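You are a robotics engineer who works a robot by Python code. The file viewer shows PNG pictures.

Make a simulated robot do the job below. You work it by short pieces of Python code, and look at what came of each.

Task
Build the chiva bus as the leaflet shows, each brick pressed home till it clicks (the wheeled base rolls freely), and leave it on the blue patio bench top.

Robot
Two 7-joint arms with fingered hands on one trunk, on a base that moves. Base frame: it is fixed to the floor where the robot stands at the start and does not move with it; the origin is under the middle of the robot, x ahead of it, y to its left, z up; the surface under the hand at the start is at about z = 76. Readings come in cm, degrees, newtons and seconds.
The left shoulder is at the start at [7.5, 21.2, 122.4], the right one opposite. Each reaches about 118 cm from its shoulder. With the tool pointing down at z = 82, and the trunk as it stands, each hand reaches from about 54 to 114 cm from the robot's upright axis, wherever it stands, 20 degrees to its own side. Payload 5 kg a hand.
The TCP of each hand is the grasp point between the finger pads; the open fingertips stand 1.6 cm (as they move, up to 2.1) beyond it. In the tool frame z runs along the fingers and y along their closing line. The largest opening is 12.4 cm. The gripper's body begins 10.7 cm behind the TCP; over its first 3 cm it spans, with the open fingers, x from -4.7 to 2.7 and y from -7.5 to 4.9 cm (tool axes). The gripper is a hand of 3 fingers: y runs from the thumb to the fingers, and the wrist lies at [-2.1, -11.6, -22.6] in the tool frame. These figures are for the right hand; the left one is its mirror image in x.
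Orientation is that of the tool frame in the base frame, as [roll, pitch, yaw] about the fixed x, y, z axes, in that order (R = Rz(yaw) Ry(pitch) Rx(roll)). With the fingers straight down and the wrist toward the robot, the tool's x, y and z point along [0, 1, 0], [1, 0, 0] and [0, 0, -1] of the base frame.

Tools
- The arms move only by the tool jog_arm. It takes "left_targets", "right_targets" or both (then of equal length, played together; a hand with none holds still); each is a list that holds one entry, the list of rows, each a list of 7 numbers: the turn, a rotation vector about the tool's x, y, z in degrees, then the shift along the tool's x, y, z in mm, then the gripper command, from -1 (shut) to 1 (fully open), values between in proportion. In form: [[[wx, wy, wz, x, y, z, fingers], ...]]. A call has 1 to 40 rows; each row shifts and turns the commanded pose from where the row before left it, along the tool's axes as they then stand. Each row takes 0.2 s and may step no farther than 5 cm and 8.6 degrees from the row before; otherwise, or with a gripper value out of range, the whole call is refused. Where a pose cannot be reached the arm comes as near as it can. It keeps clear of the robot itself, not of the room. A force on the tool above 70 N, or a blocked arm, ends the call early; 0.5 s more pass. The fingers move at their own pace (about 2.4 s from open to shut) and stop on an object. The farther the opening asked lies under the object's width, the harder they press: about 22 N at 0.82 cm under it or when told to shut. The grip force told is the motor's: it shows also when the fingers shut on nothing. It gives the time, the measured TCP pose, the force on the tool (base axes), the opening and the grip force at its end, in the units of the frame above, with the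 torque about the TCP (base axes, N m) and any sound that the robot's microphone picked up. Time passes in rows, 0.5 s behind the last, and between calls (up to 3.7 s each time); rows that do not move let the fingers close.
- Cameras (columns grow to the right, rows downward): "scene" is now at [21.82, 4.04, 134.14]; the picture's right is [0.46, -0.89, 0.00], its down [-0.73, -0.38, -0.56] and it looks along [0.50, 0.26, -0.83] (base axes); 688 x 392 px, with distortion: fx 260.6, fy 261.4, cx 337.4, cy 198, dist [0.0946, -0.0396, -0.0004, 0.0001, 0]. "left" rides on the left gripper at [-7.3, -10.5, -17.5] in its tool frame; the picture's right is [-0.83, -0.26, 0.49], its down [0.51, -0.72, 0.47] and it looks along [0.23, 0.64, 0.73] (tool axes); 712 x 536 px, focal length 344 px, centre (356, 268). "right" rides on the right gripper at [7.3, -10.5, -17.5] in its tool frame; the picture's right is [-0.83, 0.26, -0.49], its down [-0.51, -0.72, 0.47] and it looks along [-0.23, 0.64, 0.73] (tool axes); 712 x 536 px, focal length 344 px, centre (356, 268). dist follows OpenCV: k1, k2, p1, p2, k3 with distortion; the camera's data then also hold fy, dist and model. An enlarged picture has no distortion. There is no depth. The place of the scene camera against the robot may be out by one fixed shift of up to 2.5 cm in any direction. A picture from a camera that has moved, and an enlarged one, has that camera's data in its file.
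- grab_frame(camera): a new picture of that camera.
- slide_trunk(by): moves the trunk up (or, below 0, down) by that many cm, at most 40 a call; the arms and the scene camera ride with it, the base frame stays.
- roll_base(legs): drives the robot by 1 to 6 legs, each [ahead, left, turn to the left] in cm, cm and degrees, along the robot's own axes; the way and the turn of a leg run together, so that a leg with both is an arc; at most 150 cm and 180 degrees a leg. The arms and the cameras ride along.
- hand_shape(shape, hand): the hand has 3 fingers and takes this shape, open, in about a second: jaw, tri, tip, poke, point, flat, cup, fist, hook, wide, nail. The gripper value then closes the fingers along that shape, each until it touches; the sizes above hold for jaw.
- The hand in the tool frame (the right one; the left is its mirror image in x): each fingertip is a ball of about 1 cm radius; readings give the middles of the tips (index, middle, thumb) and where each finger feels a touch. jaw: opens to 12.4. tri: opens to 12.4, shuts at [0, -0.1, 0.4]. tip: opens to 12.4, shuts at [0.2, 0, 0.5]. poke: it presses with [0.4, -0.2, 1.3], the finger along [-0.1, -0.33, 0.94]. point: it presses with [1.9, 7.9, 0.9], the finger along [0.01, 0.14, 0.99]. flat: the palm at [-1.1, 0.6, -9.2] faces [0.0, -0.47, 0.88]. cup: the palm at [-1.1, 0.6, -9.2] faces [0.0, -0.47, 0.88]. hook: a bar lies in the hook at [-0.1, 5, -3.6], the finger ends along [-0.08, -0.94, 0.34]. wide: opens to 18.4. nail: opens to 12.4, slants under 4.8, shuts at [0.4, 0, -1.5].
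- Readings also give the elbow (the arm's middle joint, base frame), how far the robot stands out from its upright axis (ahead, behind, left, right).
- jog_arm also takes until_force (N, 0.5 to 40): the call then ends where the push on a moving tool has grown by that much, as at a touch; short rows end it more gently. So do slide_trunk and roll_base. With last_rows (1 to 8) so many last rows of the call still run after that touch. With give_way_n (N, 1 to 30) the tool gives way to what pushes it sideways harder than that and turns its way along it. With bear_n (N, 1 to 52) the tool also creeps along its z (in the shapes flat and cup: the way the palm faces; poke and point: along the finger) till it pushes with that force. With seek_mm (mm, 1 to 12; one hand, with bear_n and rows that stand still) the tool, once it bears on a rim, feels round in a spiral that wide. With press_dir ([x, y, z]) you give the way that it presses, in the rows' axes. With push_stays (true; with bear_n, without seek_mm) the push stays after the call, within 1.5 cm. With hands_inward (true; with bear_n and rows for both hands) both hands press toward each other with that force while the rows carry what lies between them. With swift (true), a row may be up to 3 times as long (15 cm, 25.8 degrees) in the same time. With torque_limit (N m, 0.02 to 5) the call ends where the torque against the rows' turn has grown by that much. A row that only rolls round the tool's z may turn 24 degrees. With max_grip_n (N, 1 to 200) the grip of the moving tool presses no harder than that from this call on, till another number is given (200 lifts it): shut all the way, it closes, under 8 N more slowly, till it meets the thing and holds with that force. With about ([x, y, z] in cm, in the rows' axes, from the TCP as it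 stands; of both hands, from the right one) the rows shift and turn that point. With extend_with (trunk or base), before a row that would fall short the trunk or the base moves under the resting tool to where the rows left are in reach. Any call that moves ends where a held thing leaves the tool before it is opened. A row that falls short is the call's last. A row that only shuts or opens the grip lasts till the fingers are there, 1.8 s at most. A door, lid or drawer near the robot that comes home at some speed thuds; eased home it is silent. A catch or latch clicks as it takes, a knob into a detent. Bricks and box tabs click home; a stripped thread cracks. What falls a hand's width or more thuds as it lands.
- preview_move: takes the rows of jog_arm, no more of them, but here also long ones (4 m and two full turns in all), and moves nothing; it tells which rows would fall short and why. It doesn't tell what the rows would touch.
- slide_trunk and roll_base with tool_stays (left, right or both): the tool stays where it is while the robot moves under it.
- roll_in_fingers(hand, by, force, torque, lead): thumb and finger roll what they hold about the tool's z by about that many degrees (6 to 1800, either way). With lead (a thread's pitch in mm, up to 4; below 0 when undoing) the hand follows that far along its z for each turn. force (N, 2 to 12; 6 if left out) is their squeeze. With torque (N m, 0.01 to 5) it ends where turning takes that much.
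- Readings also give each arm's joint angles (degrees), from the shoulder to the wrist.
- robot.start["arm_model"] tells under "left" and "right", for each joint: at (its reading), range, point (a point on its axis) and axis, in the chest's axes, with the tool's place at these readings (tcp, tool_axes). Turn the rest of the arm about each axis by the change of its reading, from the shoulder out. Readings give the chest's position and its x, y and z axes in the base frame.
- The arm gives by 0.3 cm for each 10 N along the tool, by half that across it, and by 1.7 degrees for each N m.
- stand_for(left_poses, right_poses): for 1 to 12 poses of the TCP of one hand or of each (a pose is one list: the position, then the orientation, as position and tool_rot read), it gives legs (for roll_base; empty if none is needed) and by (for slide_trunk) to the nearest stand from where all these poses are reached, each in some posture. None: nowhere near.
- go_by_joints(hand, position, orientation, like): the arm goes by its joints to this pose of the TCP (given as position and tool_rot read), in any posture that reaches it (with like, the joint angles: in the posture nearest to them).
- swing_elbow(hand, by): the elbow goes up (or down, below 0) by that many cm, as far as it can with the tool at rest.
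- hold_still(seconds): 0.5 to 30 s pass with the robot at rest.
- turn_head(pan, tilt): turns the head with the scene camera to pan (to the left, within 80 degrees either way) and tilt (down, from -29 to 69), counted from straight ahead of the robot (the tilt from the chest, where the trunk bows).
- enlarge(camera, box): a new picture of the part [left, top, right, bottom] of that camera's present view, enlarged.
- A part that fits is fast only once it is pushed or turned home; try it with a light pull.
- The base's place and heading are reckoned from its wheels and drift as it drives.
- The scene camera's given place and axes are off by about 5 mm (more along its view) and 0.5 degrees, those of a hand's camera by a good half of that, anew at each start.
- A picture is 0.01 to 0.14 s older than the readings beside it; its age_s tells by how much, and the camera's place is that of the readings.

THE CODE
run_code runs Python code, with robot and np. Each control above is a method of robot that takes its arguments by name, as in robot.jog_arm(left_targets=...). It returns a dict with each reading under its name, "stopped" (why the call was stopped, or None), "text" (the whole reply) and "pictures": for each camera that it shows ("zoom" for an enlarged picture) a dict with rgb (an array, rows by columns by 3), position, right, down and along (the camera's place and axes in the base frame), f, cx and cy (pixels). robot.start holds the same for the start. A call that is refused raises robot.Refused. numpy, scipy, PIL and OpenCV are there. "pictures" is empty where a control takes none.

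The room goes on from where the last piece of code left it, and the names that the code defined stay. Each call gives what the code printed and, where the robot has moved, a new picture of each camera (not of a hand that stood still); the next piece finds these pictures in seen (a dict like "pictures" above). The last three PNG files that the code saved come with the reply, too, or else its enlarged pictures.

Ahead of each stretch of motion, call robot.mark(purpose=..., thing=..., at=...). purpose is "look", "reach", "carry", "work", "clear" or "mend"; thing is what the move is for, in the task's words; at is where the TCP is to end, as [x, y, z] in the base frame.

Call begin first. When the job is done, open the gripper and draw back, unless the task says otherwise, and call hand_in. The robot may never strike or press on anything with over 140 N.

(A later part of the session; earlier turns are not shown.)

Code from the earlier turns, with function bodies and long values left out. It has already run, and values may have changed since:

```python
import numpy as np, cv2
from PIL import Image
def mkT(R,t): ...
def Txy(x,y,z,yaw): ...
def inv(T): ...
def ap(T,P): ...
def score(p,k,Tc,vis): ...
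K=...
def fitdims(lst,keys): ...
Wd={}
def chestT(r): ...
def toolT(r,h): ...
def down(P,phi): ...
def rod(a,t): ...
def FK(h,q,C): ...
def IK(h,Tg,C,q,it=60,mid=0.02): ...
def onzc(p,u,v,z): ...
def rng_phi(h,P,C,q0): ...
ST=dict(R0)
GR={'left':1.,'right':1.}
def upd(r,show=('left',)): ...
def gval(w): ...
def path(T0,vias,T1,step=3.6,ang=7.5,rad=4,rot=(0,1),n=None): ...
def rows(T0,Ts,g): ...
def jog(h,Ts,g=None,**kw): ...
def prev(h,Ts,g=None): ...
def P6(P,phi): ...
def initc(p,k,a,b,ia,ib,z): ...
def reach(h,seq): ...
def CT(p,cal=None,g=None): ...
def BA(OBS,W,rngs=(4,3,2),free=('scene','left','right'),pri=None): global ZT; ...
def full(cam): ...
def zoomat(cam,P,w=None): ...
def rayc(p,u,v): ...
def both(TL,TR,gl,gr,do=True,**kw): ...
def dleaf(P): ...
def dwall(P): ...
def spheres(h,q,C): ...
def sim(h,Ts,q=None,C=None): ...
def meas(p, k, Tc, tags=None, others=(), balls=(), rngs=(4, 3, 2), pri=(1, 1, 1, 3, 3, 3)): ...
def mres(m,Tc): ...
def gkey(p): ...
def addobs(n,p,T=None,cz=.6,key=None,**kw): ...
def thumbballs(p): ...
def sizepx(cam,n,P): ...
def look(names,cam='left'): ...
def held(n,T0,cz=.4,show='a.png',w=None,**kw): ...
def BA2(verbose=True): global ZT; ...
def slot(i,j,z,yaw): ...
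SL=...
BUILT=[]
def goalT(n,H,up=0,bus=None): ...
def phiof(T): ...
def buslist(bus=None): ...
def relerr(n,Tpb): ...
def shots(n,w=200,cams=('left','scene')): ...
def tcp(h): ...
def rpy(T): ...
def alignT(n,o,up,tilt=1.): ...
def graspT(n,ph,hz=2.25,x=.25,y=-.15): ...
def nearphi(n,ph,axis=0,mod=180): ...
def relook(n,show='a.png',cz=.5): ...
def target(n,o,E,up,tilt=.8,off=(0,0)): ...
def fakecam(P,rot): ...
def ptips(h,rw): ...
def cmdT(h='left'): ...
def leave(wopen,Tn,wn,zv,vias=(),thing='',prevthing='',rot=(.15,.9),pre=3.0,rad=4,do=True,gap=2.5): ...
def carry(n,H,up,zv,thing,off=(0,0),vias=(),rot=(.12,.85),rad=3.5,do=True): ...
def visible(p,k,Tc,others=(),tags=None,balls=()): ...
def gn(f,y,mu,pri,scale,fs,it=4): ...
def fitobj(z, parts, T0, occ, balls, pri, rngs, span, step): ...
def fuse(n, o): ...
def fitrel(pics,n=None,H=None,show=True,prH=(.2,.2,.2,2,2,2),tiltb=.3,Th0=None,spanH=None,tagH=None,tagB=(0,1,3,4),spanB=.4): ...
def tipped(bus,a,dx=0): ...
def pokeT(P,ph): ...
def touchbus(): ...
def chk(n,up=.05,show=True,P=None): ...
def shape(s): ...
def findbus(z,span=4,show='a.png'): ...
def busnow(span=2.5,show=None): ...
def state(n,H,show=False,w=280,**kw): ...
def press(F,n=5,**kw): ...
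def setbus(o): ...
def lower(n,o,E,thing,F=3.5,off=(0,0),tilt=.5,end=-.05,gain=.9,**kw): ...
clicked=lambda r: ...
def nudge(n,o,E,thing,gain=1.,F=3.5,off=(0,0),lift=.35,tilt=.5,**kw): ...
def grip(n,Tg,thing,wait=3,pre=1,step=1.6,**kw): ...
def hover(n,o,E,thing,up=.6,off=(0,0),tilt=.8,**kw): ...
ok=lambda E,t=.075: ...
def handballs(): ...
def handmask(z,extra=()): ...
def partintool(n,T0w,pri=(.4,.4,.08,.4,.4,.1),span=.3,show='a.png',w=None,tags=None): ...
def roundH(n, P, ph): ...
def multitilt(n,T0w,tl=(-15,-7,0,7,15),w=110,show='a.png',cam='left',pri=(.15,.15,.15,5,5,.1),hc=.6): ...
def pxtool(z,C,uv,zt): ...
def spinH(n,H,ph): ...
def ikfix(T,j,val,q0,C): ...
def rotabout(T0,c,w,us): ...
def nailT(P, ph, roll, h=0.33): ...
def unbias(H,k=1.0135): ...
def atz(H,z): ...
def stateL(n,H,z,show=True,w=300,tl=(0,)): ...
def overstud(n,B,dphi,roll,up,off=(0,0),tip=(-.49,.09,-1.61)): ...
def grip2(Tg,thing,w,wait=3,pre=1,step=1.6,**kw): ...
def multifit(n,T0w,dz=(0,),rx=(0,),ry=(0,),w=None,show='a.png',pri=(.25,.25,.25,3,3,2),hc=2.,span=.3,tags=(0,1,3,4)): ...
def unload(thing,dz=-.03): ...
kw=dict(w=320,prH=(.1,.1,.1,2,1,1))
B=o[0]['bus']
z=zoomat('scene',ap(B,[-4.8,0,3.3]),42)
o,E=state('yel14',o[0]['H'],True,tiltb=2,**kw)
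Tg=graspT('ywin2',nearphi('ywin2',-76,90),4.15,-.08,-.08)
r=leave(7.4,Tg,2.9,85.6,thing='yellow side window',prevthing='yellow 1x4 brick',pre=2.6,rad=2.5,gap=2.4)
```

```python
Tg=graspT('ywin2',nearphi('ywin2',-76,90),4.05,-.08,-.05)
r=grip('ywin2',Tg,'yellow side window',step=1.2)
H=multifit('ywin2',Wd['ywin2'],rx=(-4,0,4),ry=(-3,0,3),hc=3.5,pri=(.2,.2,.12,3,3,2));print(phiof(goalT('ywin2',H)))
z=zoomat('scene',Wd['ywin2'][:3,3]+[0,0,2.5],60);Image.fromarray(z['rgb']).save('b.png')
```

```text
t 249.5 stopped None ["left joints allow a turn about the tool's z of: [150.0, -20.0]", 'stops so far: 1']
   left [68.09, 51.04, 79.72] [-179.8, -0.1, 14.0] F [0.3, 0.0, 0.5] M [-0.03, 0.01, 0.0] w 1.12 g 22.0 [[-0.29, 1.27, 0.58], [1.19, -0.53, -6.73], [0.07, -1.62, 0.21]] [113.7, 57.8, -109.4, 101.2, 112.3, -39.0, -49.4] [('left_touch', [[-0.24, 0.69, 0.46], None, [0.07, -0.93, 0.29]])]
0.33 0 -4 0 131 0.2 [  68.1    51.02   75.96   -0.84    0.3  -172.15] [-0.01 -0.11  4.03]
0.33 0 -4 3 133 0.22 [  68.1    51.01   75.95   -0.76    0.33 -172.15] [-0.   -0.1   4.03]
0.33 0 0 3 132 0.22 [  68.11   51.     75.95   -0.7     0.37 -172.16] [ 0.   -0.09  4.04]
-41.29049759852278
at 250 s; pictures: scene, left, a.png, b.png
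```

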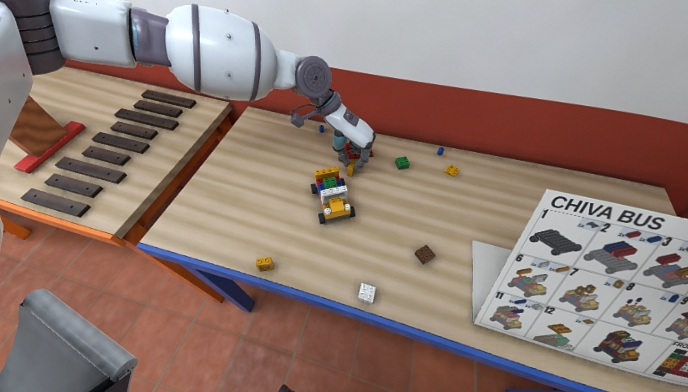

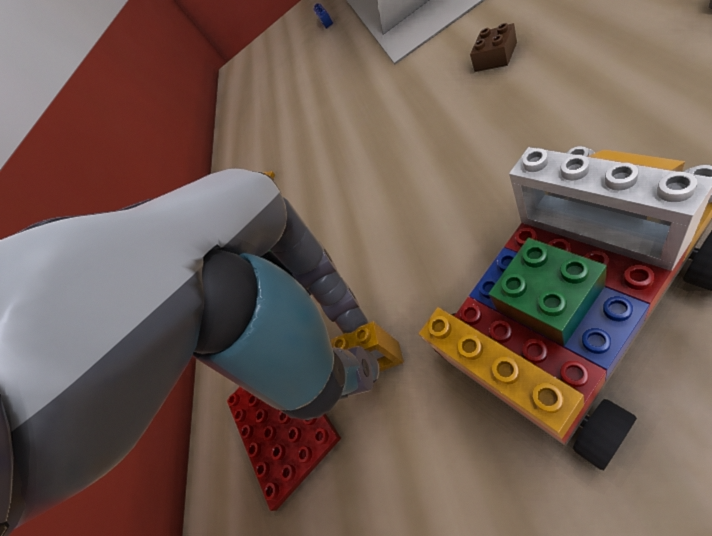

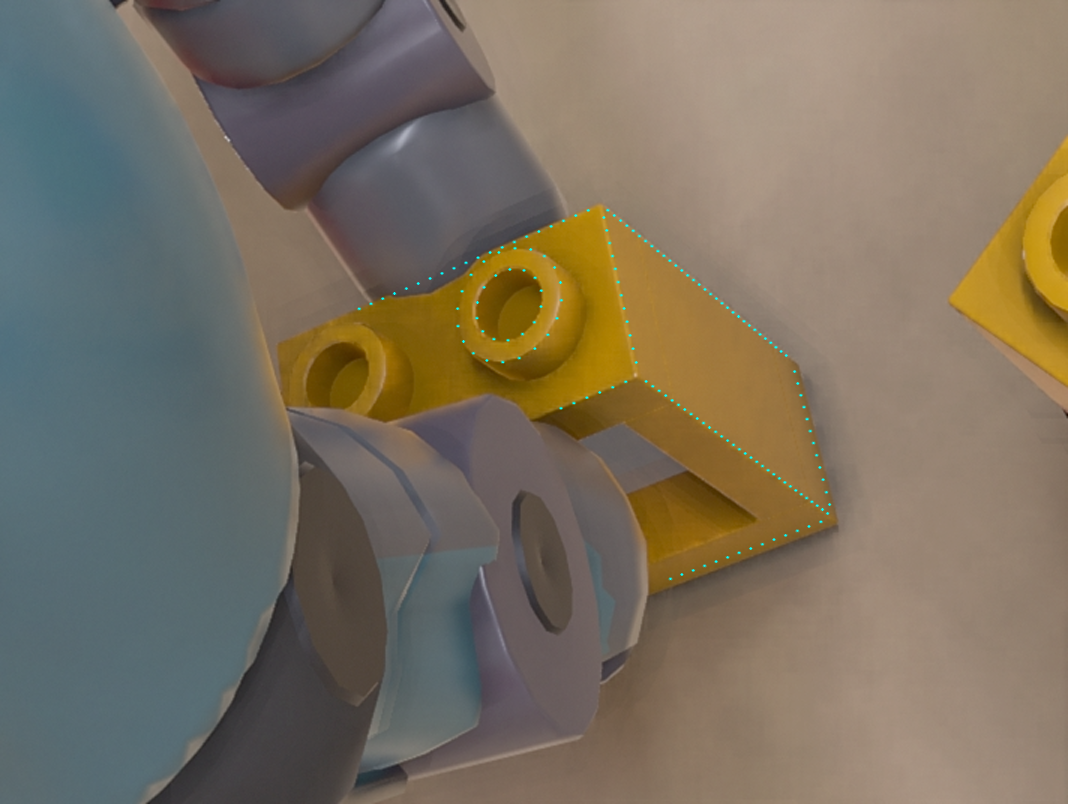

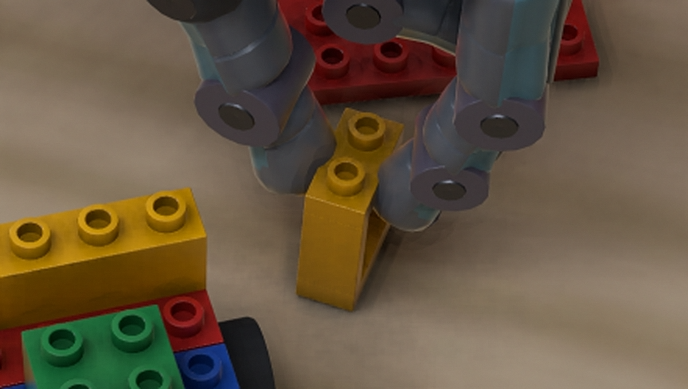

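```python
r=carry('ywin2',H,1.1,88.0,'yellow side window',off=(0,.4),rad=3,vias=[ap(Wd['bus'],[-2.2,4.5,9.8])])
kw=dict(w=320,prH=(.1,.1,.1,2,2,2))
o,E=state('ywin2',H,True,**kw)
```

```text
cmd-meas [-0.06  0.1  -0.22] [-0.35  0.19  0.18] 6
left leaf (32.0, 'hand', 6) wall (11.5, 'fore', 0) err 0.0 q [ 111.   71. -103.  128.   60.  -41.   26.] elbow [ 26.58  94.31 119.84]
phi -41.29049759852278 9
t 251.9 stopped None ["left joints allow a turn about the tool's z of: [200.0, -130.0]", 'stops so far: 1']
   left [58.98, 50.13, 86.21] [179.7, 0.5, 48.5] F [-0.1, -0.3, -0.4] M [0.07, 0.02, -0.03] w 1.08 g 21.9 [[-0.29, 1.27, 0.58], [1.15, -0.46, -7.12], [0.09, -1.63, 0.25]] [124.8, 69.0, -118.2, 127.8, 60.3, -36.7, 29.6] [('left_touch', [[-0.16, 0.65, 0.49], None, [-0.01, -0.81, 0.26]])]
  elbow [27.9, 94.03, 123.49] err [0.17 0.04 0.21]
left: bus N2023 e0.36 [  56.05   51.13   78.25    0.05    0.1  -137.37] | part N133 e0.14 off [ 0.09  0.44  1.14 -0.04 -0.47  0.41] in tool [-0.04 -0.09  4.07]
scene: bus N1685 e0.29 [  55.87   51.03   78.18    0.06   -0.06 -137.45] | part N138 e0.26 off [-0.02  0.3   1.11 -0.88 -0.33  0.62] in tool [-0.11 -0.28  4.18]
fused [ 0.22  0.25  1.39 -0.8  -0.78  0.63] sd [0.02 0.02 0.03 0.25 0.22 0.23] chi2 14.8
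at 252 s; pictures: scene, left, a.png, b.png
```

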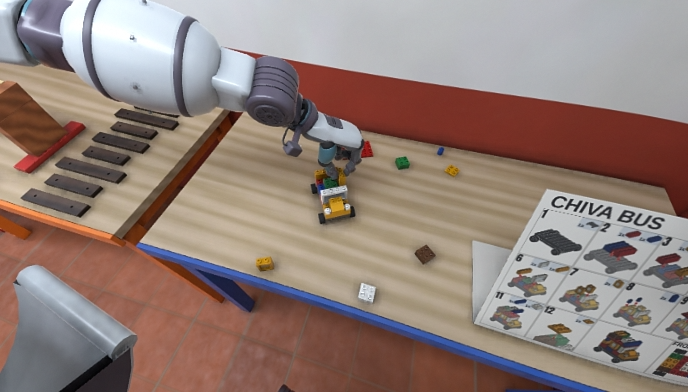

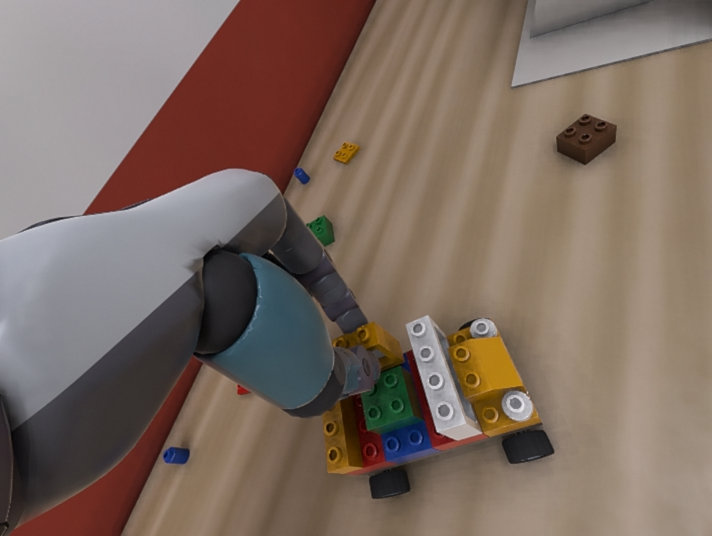

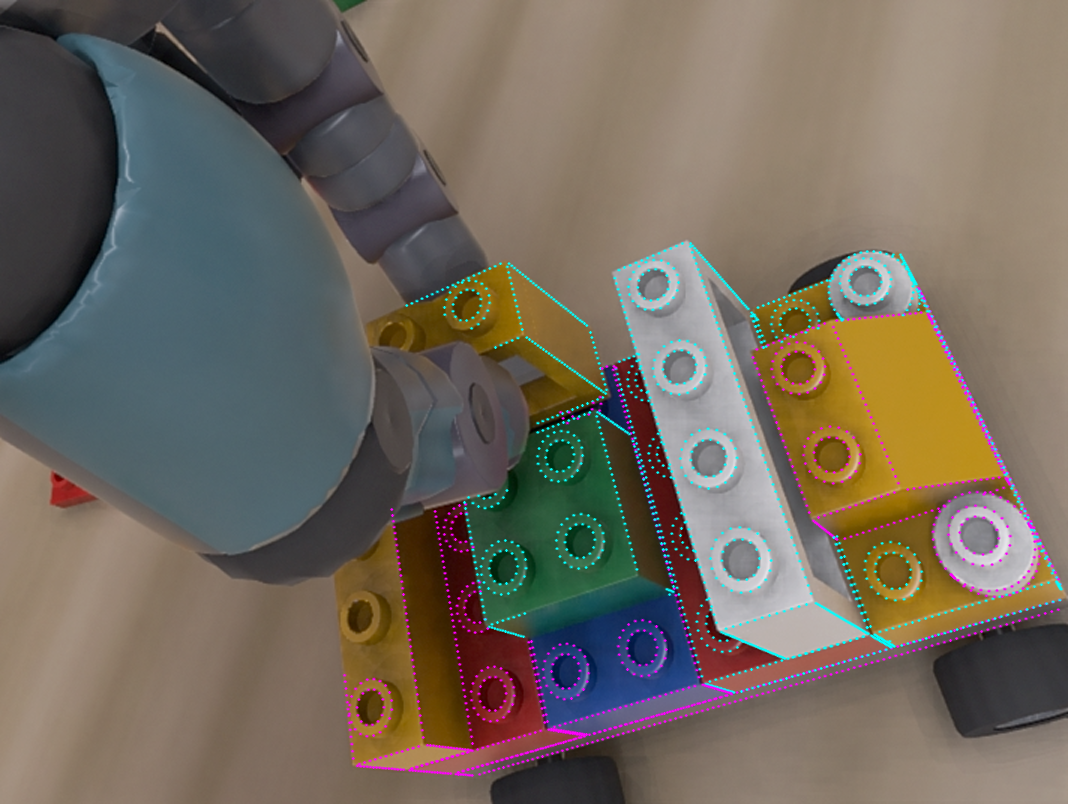

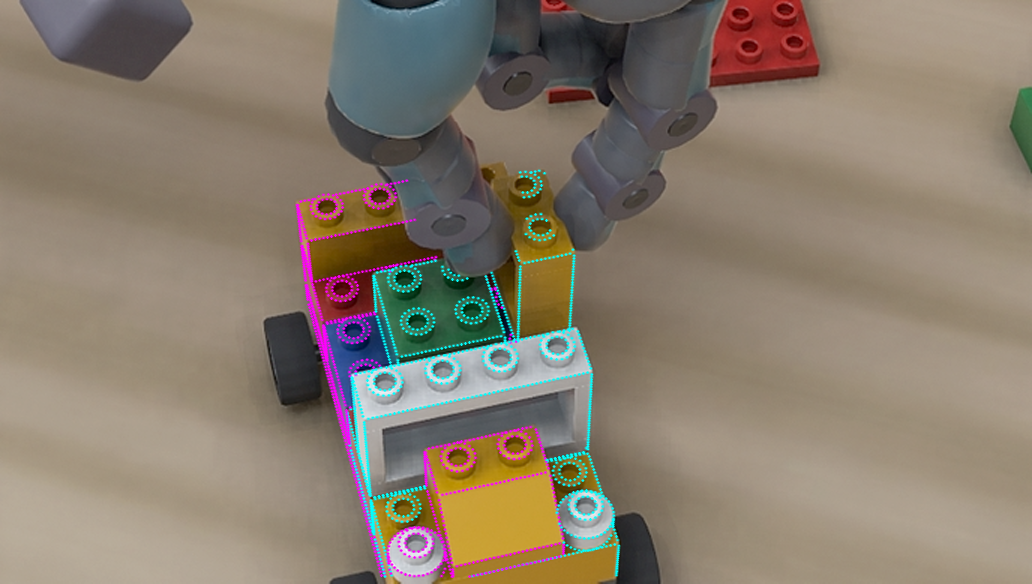

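```python
o,E=hover('ywin2',o,E,'yellow side window',up=.62,off=(0,.07),**kw)
o,E=lower('ywin2',o,E,'yellow side window',F=3.0,show=True,**kw)
B=o[0]['bus'];z=zoomat('left',ap(B,[-.5,2.2,4]),90);Image.fromarray(z['rgb']).save('c.png')
```

```text
t 253.0 stopped None ["left joints allow a turn about the tool's z of: [200.0, -130.0]", 'stops so far: 1']
   left [58.95, 50.42, 85.39] [178.9, -0.2, 47.9] F [0.1, 0.3, -0.4] M [-0.01, 0.0, 0.02] w 1.05 g 22.1 [[-0.32, 1.39, 0.45], [1.26, -0.3, -7.13], [0.09, -1.63, 0.25]] [123.6, 69.4, -118.1, 127.6, 58.0, -35.5, 29.7] [('left_touch', [[-0.21, 0.69, 0.47], None, [-0.13, -0.82, 0.3]])]
left: bus N1933 e0.35 [  55.96   51.18   78.27    0.07    0.15 -137.39] | part N135 e0.15 off [-0.24  0.36  0.25 -0.36  0.46  0.94] in tool [-0.03 -0.06  4.11]
scene: bus N1624 e0.27 [  55.87   51.04   78.17    0.05   -0.06 -137.44] | part N124 e0.21 off [-0.33  0.22  0.27 -0.88  0.75  1.04] in tool [-0.09 -0.17  4.19]
fused [-0.11  0.17  0.52 -0.93  0.3   1.14] sd [0.02 0.02 0.03 0.25 0.21 0.23] chi2 14.6
t 254.7 stopped stopped in row 6 (left hand): the force on the tool changed by as much as was asked; the commanded pose now lies on the row's line, as far along as the tool got ["left joints allow a turn about the tool's z of: [200.0, -130.0]", 'stops so far: 1', "stopped in row 6 (left hand): the force on the tool changed by as much as was asked; the commanded pose now lies on the row's line, as far along as the tool got"]
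   left [58.94, 50.45, 85.24] [178.4, -0.1, 47.4] F [0.6, 0.5, 0.9] M [0.01, 0.01, -0.01] w 1.05 g 21.9 [[-0.32, 1.39, 0.45], [1.26, -0.3, -7.13], [-0.04, -1.52, 0.32]] [123.2, 69.9, -118.1, 127.8, 58.0, -34.8, 28.9] [('left_touch', [[-0.25, 0.78, 0.52], None, [-0.11, -0.83, 0.3]])]
left: bus N1897 e0.34 [  55.95   51.28   78.28    0.18    0.14 -137.43] | part N128 e0.16 off [-0.03  0.2   0.15 -0.6   0.93  0.73] in tool [ 0.   -0.09  4.1 ]
scene: bus N1589 e0.28 [  55.91   51.08   78.18    0.06   -0.05 -137.44] | part N113 e0.21 off [-0.11  0.04  0.2  -1.17  1.34  0.92] in tool [-0.08 -0.11  4.16]
fused [ 0.1   0.    0.4  -1.22  0.72  0.96] sd [0.02 0.02 0.03 0.28 0.22 0.23] chi2 13.6
at 255 s; pictures: scene, left, a.png, b.png, c.png
```

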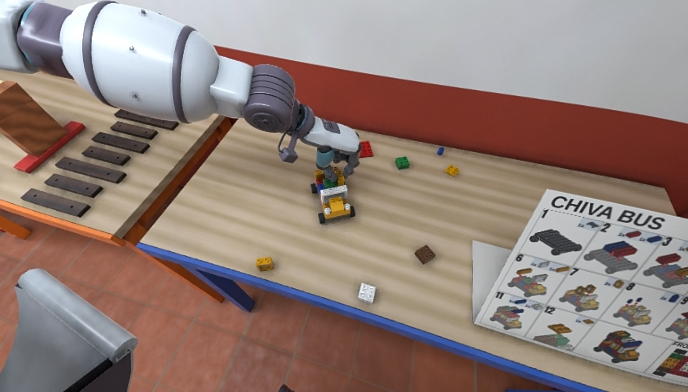

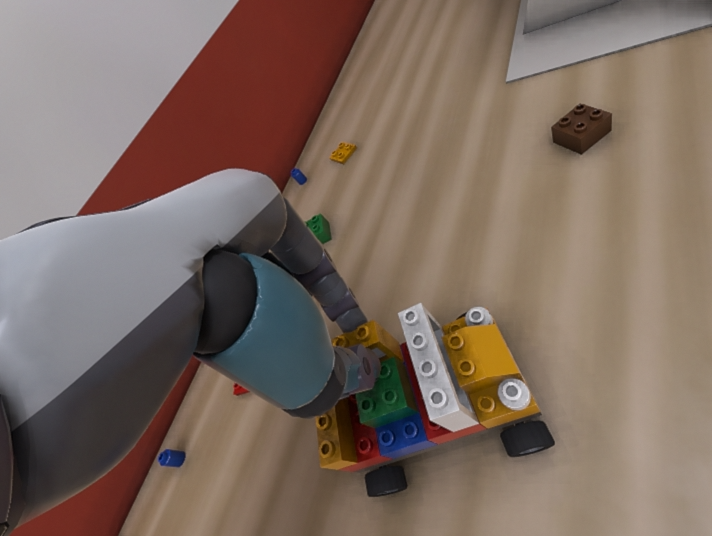

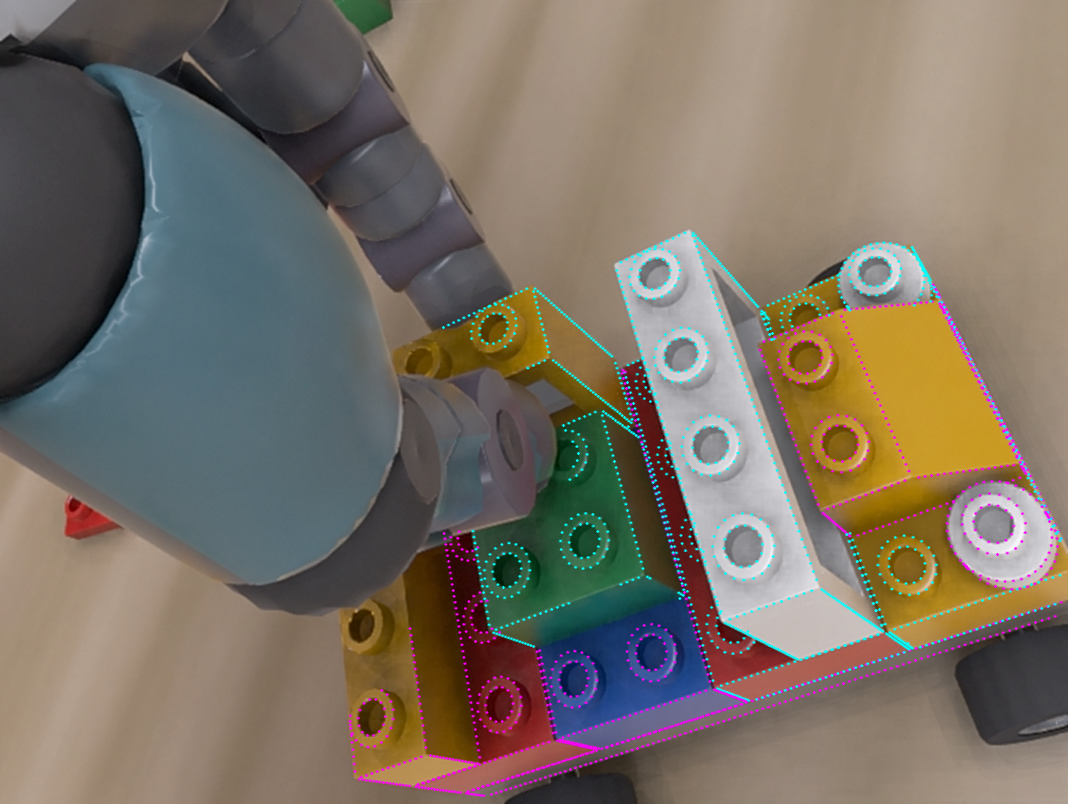

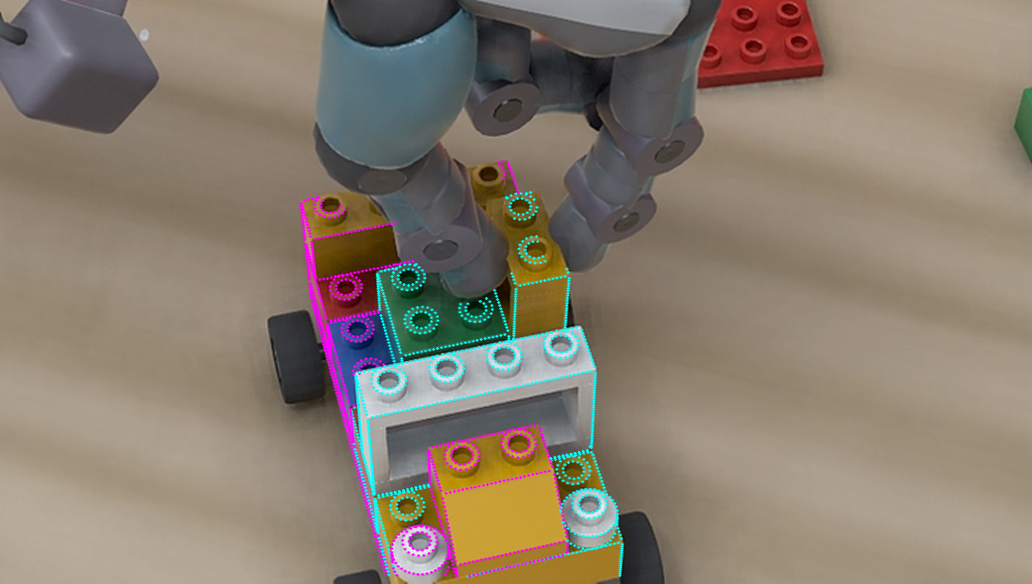

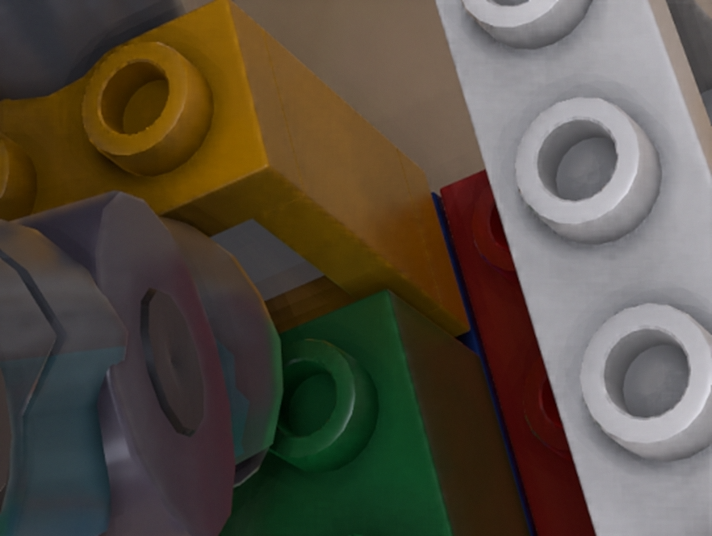

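```python
o,E=nudge('ywin2',o,E,'yellow side window',F=3.0,lift=.25,off=(0,.01),show=True,**kw)
B=o[0]['bus'];z=zoomat('left',ap(B,[-.5,2.2,4]),90);Image.fromarray(z['rgb']).save('c.png')
```

```text
t 256.7 stopped stopped in row 7 (left hand): the force on the tool changed by as much as was asked; the commanded pose now lies on the row's line, as far along as the tool got ["left joints allow a turn about the tool's z of: [200.0, -140.0]", 'stops so far: 1', "stopped in row 7 (left hand): the force on the tool changed by as much as was asked; the commanded pose now lies on the row's line, as far along as the tool got"]
   left [58.87, 50.43, 85.29] [177.9, 0.6, 46.7] F [0.1, 0.8, -0.9] M [-0.01, -0.02, -0.01] w 1.05 g 21.8 [[-0.32, 1.39, 0.45], [1.26, -0.3, -7.13], [-0.04, -1.52, 0.32]] [123.2, 70.2, -118.1, 127.3, 60.2, -33.5, 26.4] [('left_touch', [[-0.18, 0.82, 0.48], None, [-0.02, -0.79, 0.33]])]
left: bus N1925 e0.35 [  56.1    51.19   78.32    0.16    0.05 -137.41] | part N130 e0.17 off [ 0.    0.2   0.16 -0.04  0.82 -0.05] in tool [ 0.03 -0.08  4.1 ]
scene: bus N1603 e0.30 [  55.97   51.13   78.18    0.07   -0.05 -137.46] | part N107 e0.20 off [-0.07  0.06  0.22 -0.21  1.27  0.35] in tool [-0.02 -0.26  4.18]
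fused [ 0.1   0.02  0.4  -0.31  0.8   0.28] sd [0.02 0.02 0.03 0.28 0.21 0.23] chi2 10.6
at 257 s; pictures: scene, a.png, b.png, c.png
```

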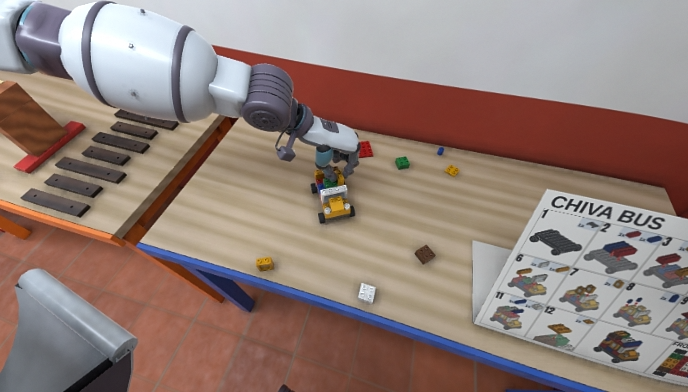

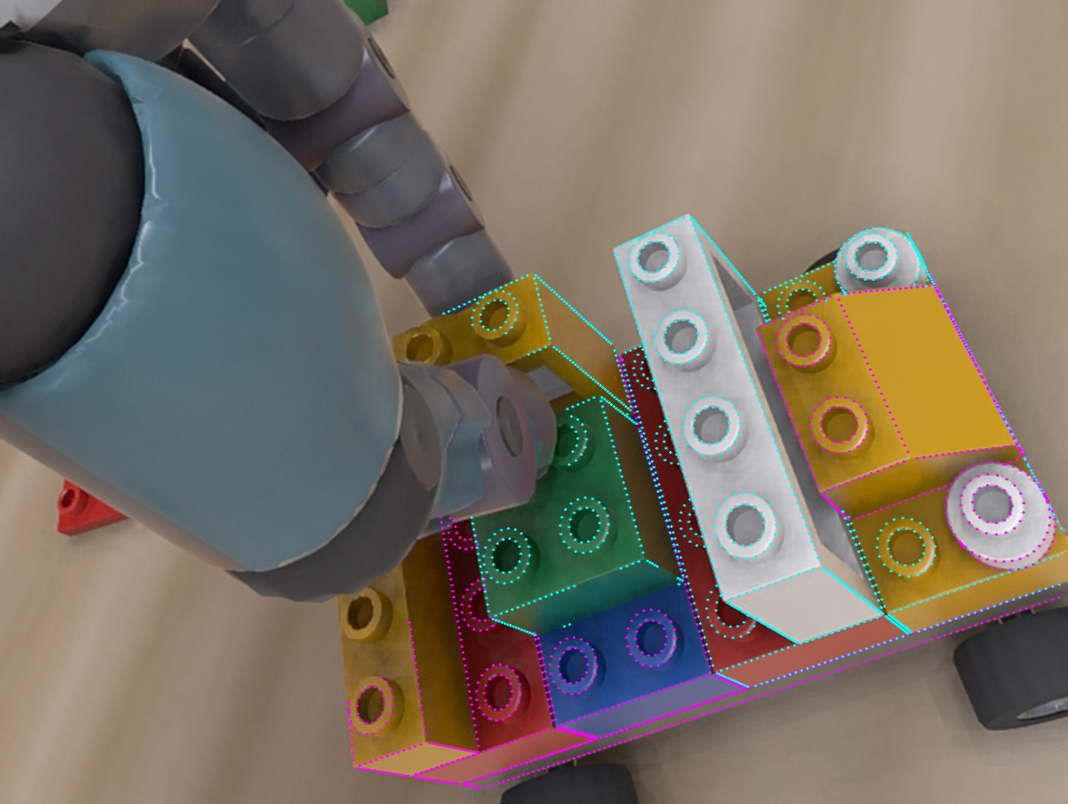

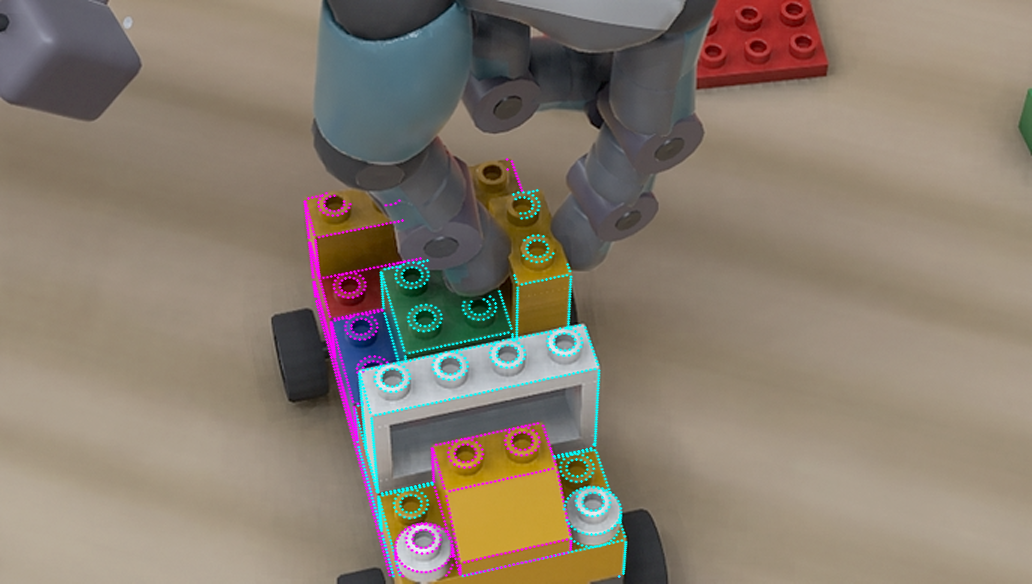

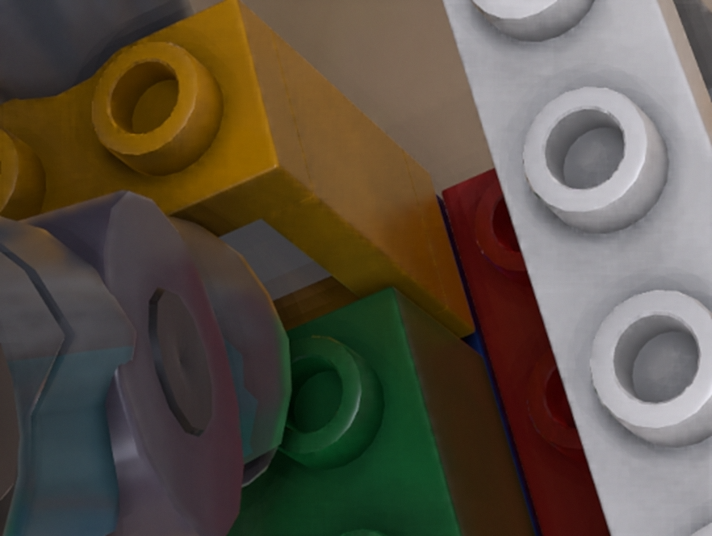

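```python
def nudge2(n,o,E,thing,away,F=3.,lift=.3,off=(0,0),tilt=.5,**kw):
    setbus(o);Eg=E.copy();Eg[5]*=.7;a=np.array(away,float);off=np.array(off,float)
    T0=tcp('left');Tu=T0.copy();Tu[:3,3]+=Wd['bus'][:3,:3]@np.r_[a,lift]
    Ta,_=target(n,o,Eg,E[2]+lift,tilt,off+a);Tb_,_=target(n,o,Eg,E[2]+.1,tilt,off);Tc_,_=target(n,o,Eg,-.05,tilt,off)
    robot.mark(purpose='work',thing=thing,at=[float(x) for x in Tc_[:3,3]])
    jog('left',[Tu,Tu,Ta,Ta,Tb_]+path(Tb_,[],Tc_,n=4),until_force=F);return state(n,o[0]['H'],**kw)
o,E=nudge2('ywin2',o,E,'yellow side window',(0,.15),off=(-.01,.02),show=False,**kw)
B=o[0]['bus'];z=zoomat('left',ap(B,[-.5,2.2,4]),90);Image.fromarray(z['rgb']).save('c.png')
```

```text
t 259.1 stopped stopped in row 9 (left hand): the force on the tool changed by as much as was asked; the commanded pose now lies on the row's line, as far along as the tool got ["left joints allow a turn about the tool's z of: [200.0, -140.0]", 'stops so far: 1', "stopped in row 9 (left hand): the force on the tool changed by as much as was asked; the commanded pose now lies on the row's line, as far along as the tool got"]
   left [58.92, 50.61, 85.2] [177.9, 0.6, 46.7] F [-0.4, -0.5, 0.2] M [0.02, -0.02, 0.0] w 1.05 g 22.1 [[-0.32, 1.39, 0.45], [1.26, -0.3, -7.13], [-0.04, -1.52, 0.32]] [122.9, 70.3, -117.8, 127.0, 60.5, -33.3, 25.8] [('left_touch', [[-0.15, 0.8, 0.45], None, [-0.1, -0.82, 0.27]])]
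left: bus N1867 e0.34 [  56.01   51.13   78.31    0.12   -0.02 -137.2 ] | part N130 e0.26 off [-0.14  0.21  0.05  0.23  0.03 -0.38] in tool [-0.03 -0.07  4.08]
scene: bus N1575 e0.29 [  55.95   51.14   78.19    0.08   -0.05 -137.19] | part N104 e0.19 off [-0.16  0.05  0.13 -0.31 -0.11  0.34] in tool [-0.03 -0.28  4.12]
fused [-0.05  0.03  0.27 -0.21 -0.13  0.07] sd [0.02 0.02 0.03 0.28 0.22 0.23] chi2 10.7
at 259 s; pictures: scene, c.png
```

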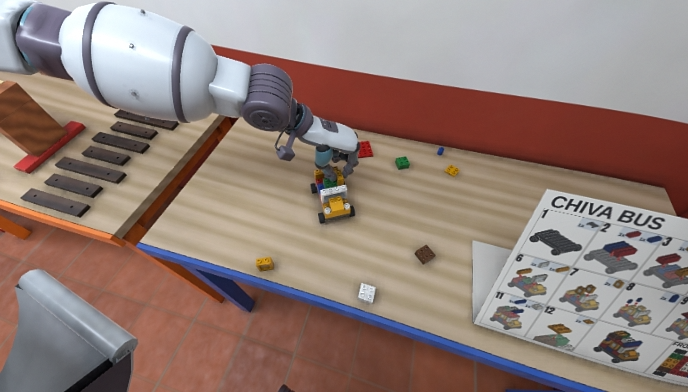

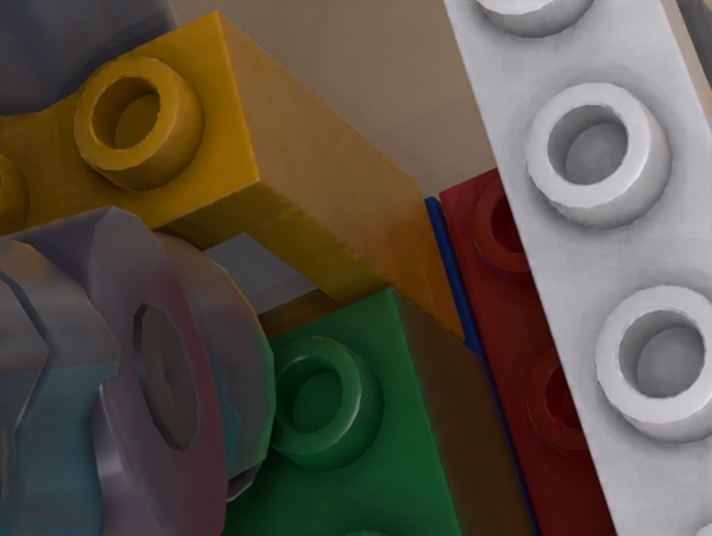

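```python
setbus(o);r=press(10,5);print(clicked(r),r.get('left_mean force'))
o,E=state('ywin2',o[0]['H'],False,**kw)
B=o[0]['bus'];z=zoomat('left',ap(B,[-.5,2.2,4]),90);Image.fromarray(z['rgb']).save('c.png')
```

```text
t 260.3 stopped None ["left joints allow a turn about the tool's z of: [10.0, -140.0]", 'stops so far: 1']
   left [58.94, 50.65, 85.06] [177.9, 0.7, 46.6] F [0.1, -0.6, 9.2] M [0.07, 0.07, -0.04] w 1.04 g 22.3 [[-0.32, 1.39, 0.45], [1.26, -0.3, -7.13], [-0.04, -1.52, 0.32]] [122.5, 70.2, -117.7, 126.9, 60.2, -33.3, 25.9] [('left_touch', [[-0.29, 0.81, 0.48], None, [0.02, -1.01, 0.51]])]
False [-0.23, 0.27, 7.45]
left: bus N1866 e0.35 [  55.99   51.15   78.29    0.14    0.01 -137.23] | part N126 e0.21 off [-0.15  0.24 -0.12 -0.16 -1.34 -0.49] in tool [-0.1  -0.07  4.09]
scene: bus N1595 e0.28 [  55.89   51.08   78.17    0.06   -0.07 -137.18] | part N101 e0.25 off [-0.18  0.07 -0.02 -0.44 -1.23 -0.27] in tool [-0.16 -0.25  4.12]
fused [-0.03  0.04  0.16 -0.55 -1.45 -0.19] sd [0.02 0.02 0.03 0.27 0.22 0.24] chi2 12.8
at 260 s; pictures: scene, c.png
```

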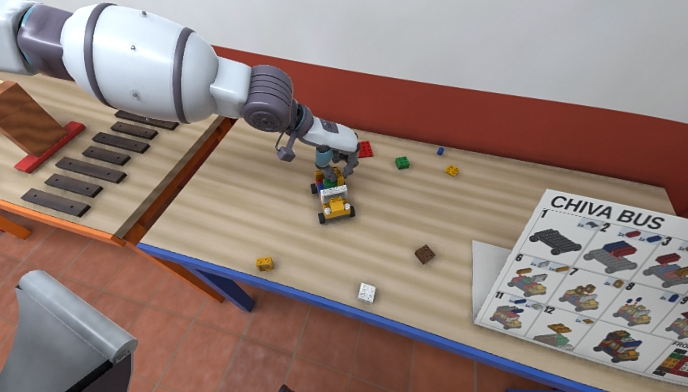

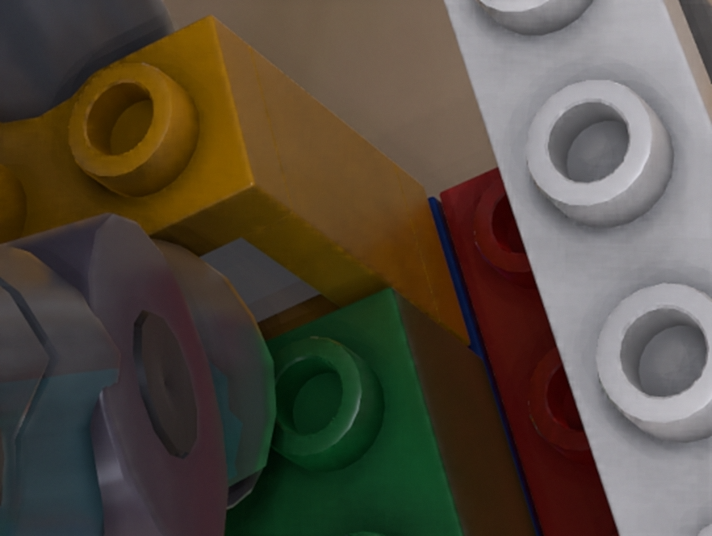

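```python
Tm=tcp('left');Tc=cmdT();T0=Tc.copy();T0[:3,3]=Tm[:3,3]+[0,0,.0];Tu=T0.copy();Tu[2,3]+=.3
r=upd(robot.jog_arm(left_targets=[rows(Tc,[T0,T0,Tu,Tu,Tu,Tu,Tu],[-1,gval(2.1),gval(2.1),gval(2.1),-1,-1,-1])]))
if not clicked(r): r=press(10,5)
print(clicked(r),r.get('left_mean force'))
o=chk('ywin2',.05,False);E=fuse('ywin2',o)
B=o[0]['bus'];z=zoomat('left',ap(B,[-.5,2.2,4]),90);Image.fromarray(z['rgb']).save('c.png')
```

```text
cmd-meas [-0.09  0.1  -0.62] [-0.24 -0.35  0.23] 6
t 263.6 stopped None ["left joints allow a turn about the tool's z of: [200.0, -140.0]", 'stops so far: 1']
   left [58.9, 50.63, 85.36] [177.9, 0.8, 46.6] F [0.0, 0.7, -0.2] M [0.02, 0.06, -0.09] w 0.76 g 21.7 [[-0.32, 1.39, 0.45], [1.33, -0.41, -6.89], [0.32, -1.5, 0.29]] [122.8, 70.4, -117.5, 127.0, 61.0, -33.6, 25.4] [('left_touch', [[-0.28, 0.84, 0.51], None, [0.09, -0.79, 0.37]])]
t 264.9 stopped None ["left joints allow a turn about the tool's z of: [10.0, -140.0]", 'stops so far: 1']
   left [59.05, 50.63, 85.13] [177.9, 0.7, 46.6] F [-1.4, 2.0, 7.9] M [0.08, 0.02, -0.06] w 0.76 g 21.9 [[-0.32, 1.39, 0.45], [1.32, -0.3, -7.12], [0.16, -1.52, 0.32]] [122.3, 70.2, -117.3, 126.9, 60.5, -33.5, 25.8] [('left_touch', [[-0.16, 0.88, 0.42], None, [-0.01, -0.79, 0.37]])]
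False [-1.46, 2.11, 6.86]
left: bus N792 e0.54 [  56.19   51.24   78.13    0.07   -0.07 -137.24] | part N98 e0.18 off [ 0.11 -0.33  0.12 -3.64 -0.08 -4.  ] in tool [-0.05 -0.48  4.22]
scene: bus N1050 e0.58 [  56.14   51.22   78.04    0.11   -0.23 -137.14] | part N100 e0.48 off [ 0.15 -0.38  0.17 -2.61 -0.01  2.15] in tool [-0.12 -0.55  4.27]
fused [ 0.12 -0.36  0.22 -2.51  0.58  0.62] sd [0.02 0.02 0.04 0.31 0.22 0.29] chi2 148.7
at 265 s; pictures: scene, c.png
```

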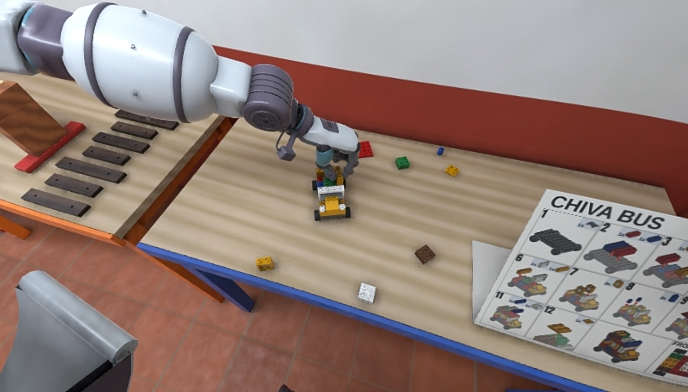

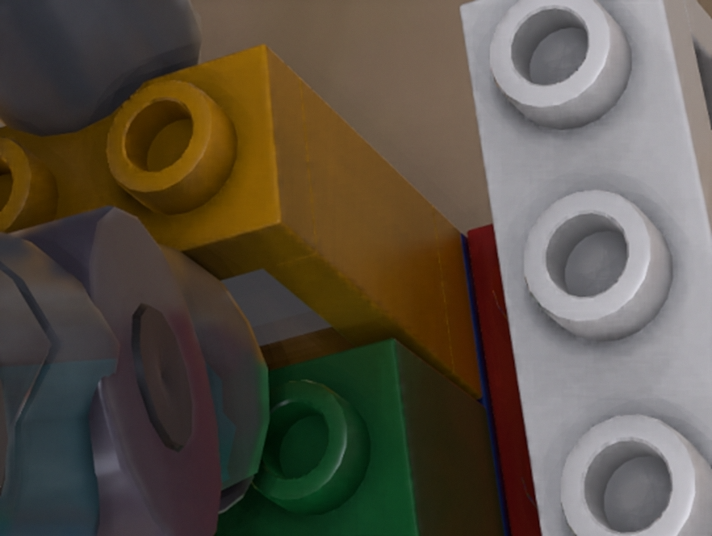

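```python
def findbus2(yaws=np.arange(-16,8,1.5),sx=1.5,sy=1.2,show=None,piv=(-1.6,2.4)):
    z=zoomat('scene',Wd['bus'][:3,3]+[0,0,3]);Ci=inv(CT(z));Bf,Bt=handballs();Tt=Ci@tcp('left');balls=[(ap(Tt,c),r) for c,r in Bf+Bt];b0=Wd['bus']
    parts=[(K['base'],np.eye(4),(0,1,2,3,4))]+[(K[a],SL[a],(0,1,3,4)) for a in BUILT]
    vs=[(k,S,[u[::4] for u in visible(z,k,Ci@b0@S,[(k2,Ci@b0@S2) for j,(k2,S2,_) in enumerate(parts) if j!=i],tg,balls)]) for i,(k,S,tg) in enumerate(parts)];vs=[v for v in vs if len(v[2][0])>3]
    sc=lambda T:sum(score(z,k,Ci@T@S,v)*len(v[0]) for k,S,v in vs);mk=lambda a,b,w:b0@Txy(a+piv[0],b+piv[1],0,w)@Txy(-piv[0],-piv[1],0,0)
    c=sorted([(sc(mk(a,b,w)),a,b,w) for a in np.arange(-sx,sx+.01,.15) for b in np.arange(-sy,sy+.01,.15) for w in yaws],reverse=True);print([np.round(x,2) for x in c[:3]])
    Wd['bus']=mk(*c[0][1:]);return busnow(.4,show)
findbus2(sx=.6,sy=.6)
o=chk('ywin2',.1,True);E=fuse('ywin2',o)
print(touchbus(),[ap(inv(o[0]['bus'])@tcp('left'),t) for t in ST['left_fingertips']])
```

```text
[array([217.72,   0.  ,  -0.15,  -8.5 ]), array([209.88,  -0.15,  -0.15,  -8.5 ]), array([201.99,  -0.15,  -0.3 ,  -7.  ])]
[array([258.82,  -0.1 ,   0.  ,   0.  ]), array([247.94,  -0.  ,   0.  ,   0.  ])] []
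scene: bus N1660 e0.37 [  56.     51.64   78.25   -0.05   -0.07 -145.65]
bus [  56.04   51.67   78.13    0.      0.   -145.65]
left: bus N1585 e0.38 [  56.03   51.79   78.38   -0.02    0.09 -145.62] | part N135 e0.16 off [-0.13  0.15 -0.17 -2.35  0.47  0.14] in tool [ 0.03 -0.28  4.28]
scene: bus N1390 e0.35 [  56.02   51.65   78.23    0.02   -0.09 -145.65] | part N123 e0.25 off [ 0.22 -0.03  0.3  -2.93  0.22  0.29] in tool [-0.37 -0.43  3.96]
fused [ 0.    0.    0.06 -2.74  0.4   0.34] sd [0.02 0.02 0.03 0.27 0.22 0.22] chi2 14.1
[array([-1.85,  3.46,  6.86]), None, array([-1.64,  1.8 ,  6.84])] [array([-1.74,  4.1 ,  6.6 ]), array([-3.  ,  1.81, 14.09]), array([-1.59,  1.15,  6.62])]
at 265 s; pictures: a.png, b.png
```

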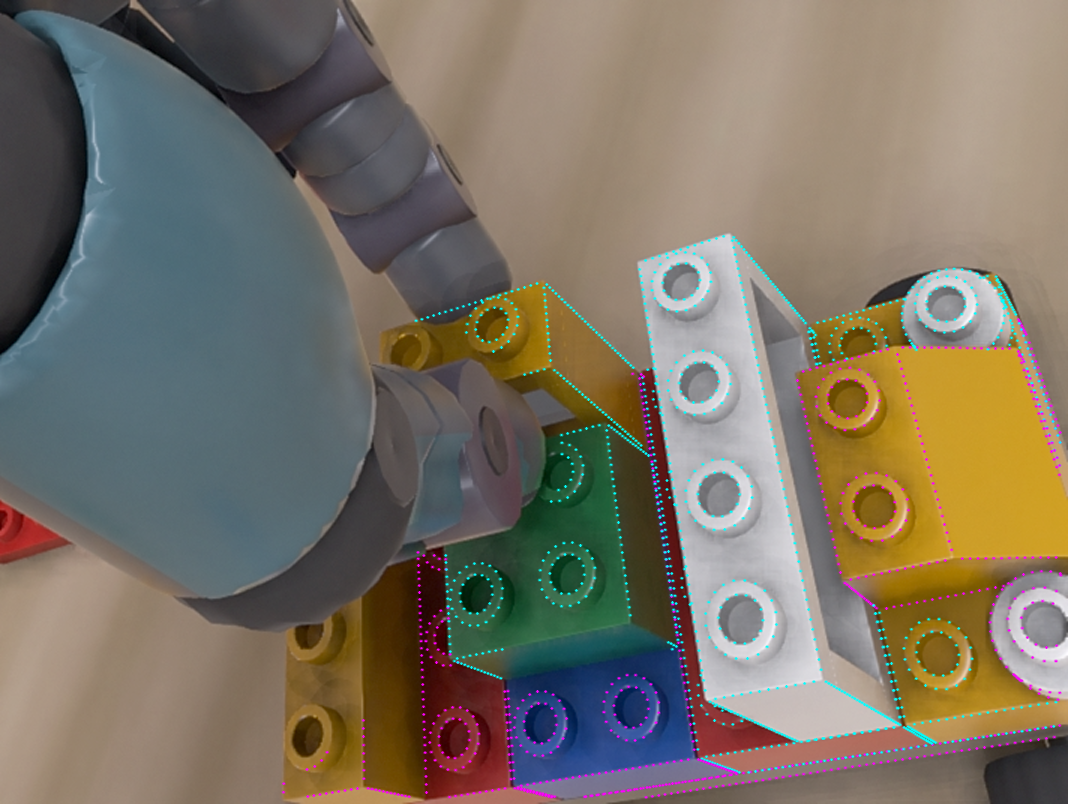

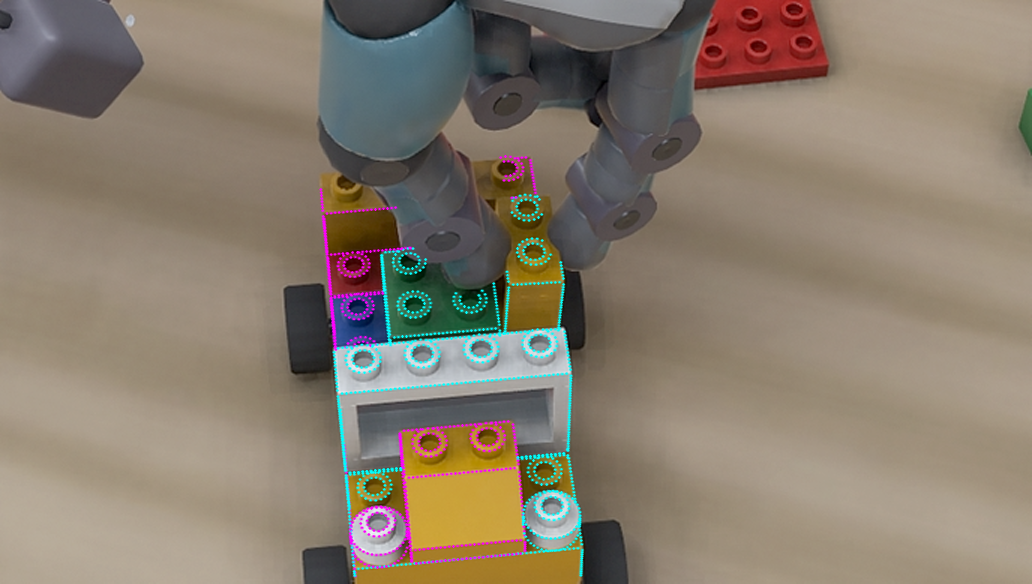

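```python
setbus(o);B=Wd['bus'];T0=tcp('left');d=T0[:3,:3].T@[0,0,-1]
def pshift(v,F,us=(.3,.65,1,1,1,1),**kw):
    T0=tcp('left');d=T0[:3,:3].T@[0,0,-1];Ts=[mkT(T0[:3,:3],T0[:3,3]+Wd['bus'][:3,:3]@np.r_[v,0]*u) for u in us]
    r=upd(robot.jog_arm(left_targets=[rows(T0,Ts,GR['left'])],bear_n=F,press_dir=[float(a) for a in d],**kw));print(clicked(r),r.get('left_mean force'));return r
r=pshift([0,-.22],10)
o=chk('ywin2',.03,False);E=fuse('ywin2',o)
B=o[0]['bus'];z=zoomat('left',ap(B,[-.5,2.2,4]),90);Image.fromarray(z['rgb']).save('c.png')
```

```text
t 266.4 stopped None ["left joints allow a turn about the tool's z of: [200.0, -140.0]", 'heard: click', 'stops so far: 1']
   left [58.99, 50.73, 85.22] [177.7, 0.7, 46.5] F [-0.3, 0.8, 10.5] M [0.02, 0.08, -0.09] w 0.79 g 21.8 [[-0.32, 1.41, 0.68], [1.32, -0.3, -7.12], [0.1, -1.46, 0.29]] [122.2, 70.5, -117.2, 126.9, 60.7, -33.3, 25.3] [('left_touch', [[-0.15, 0.75, 0.52], None, [-0.2, -0.94, 0.51]])]
True [-0.03, -0.21, 10.3]
left: bus N1617 e0.39 [  56.02   51.62   78.21    0.      0.1  -145.66] | part N137 e0.14 off [-0.12  0.14 -0.14 -0.8   0.69  0.44] in tool [-0.1  -0.19  4.24]
scene: bus N1380 e0.36 [  55.95   51.59   78.22    0.02   -0.1  -145.64] | part N118 e0.28 off [ 0.23 -0.02  0.24 -1.45 -0.19  0.73] in tool [-0.47 -0.43  3.85]
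fused [-0.01  0.02  0.04 -1.19  0.55  0.62] sd [0.02 0.02 0.03 0.27 0.22 0.22] chi2 9.2
at 266 s; pictures: scene, c.png
```

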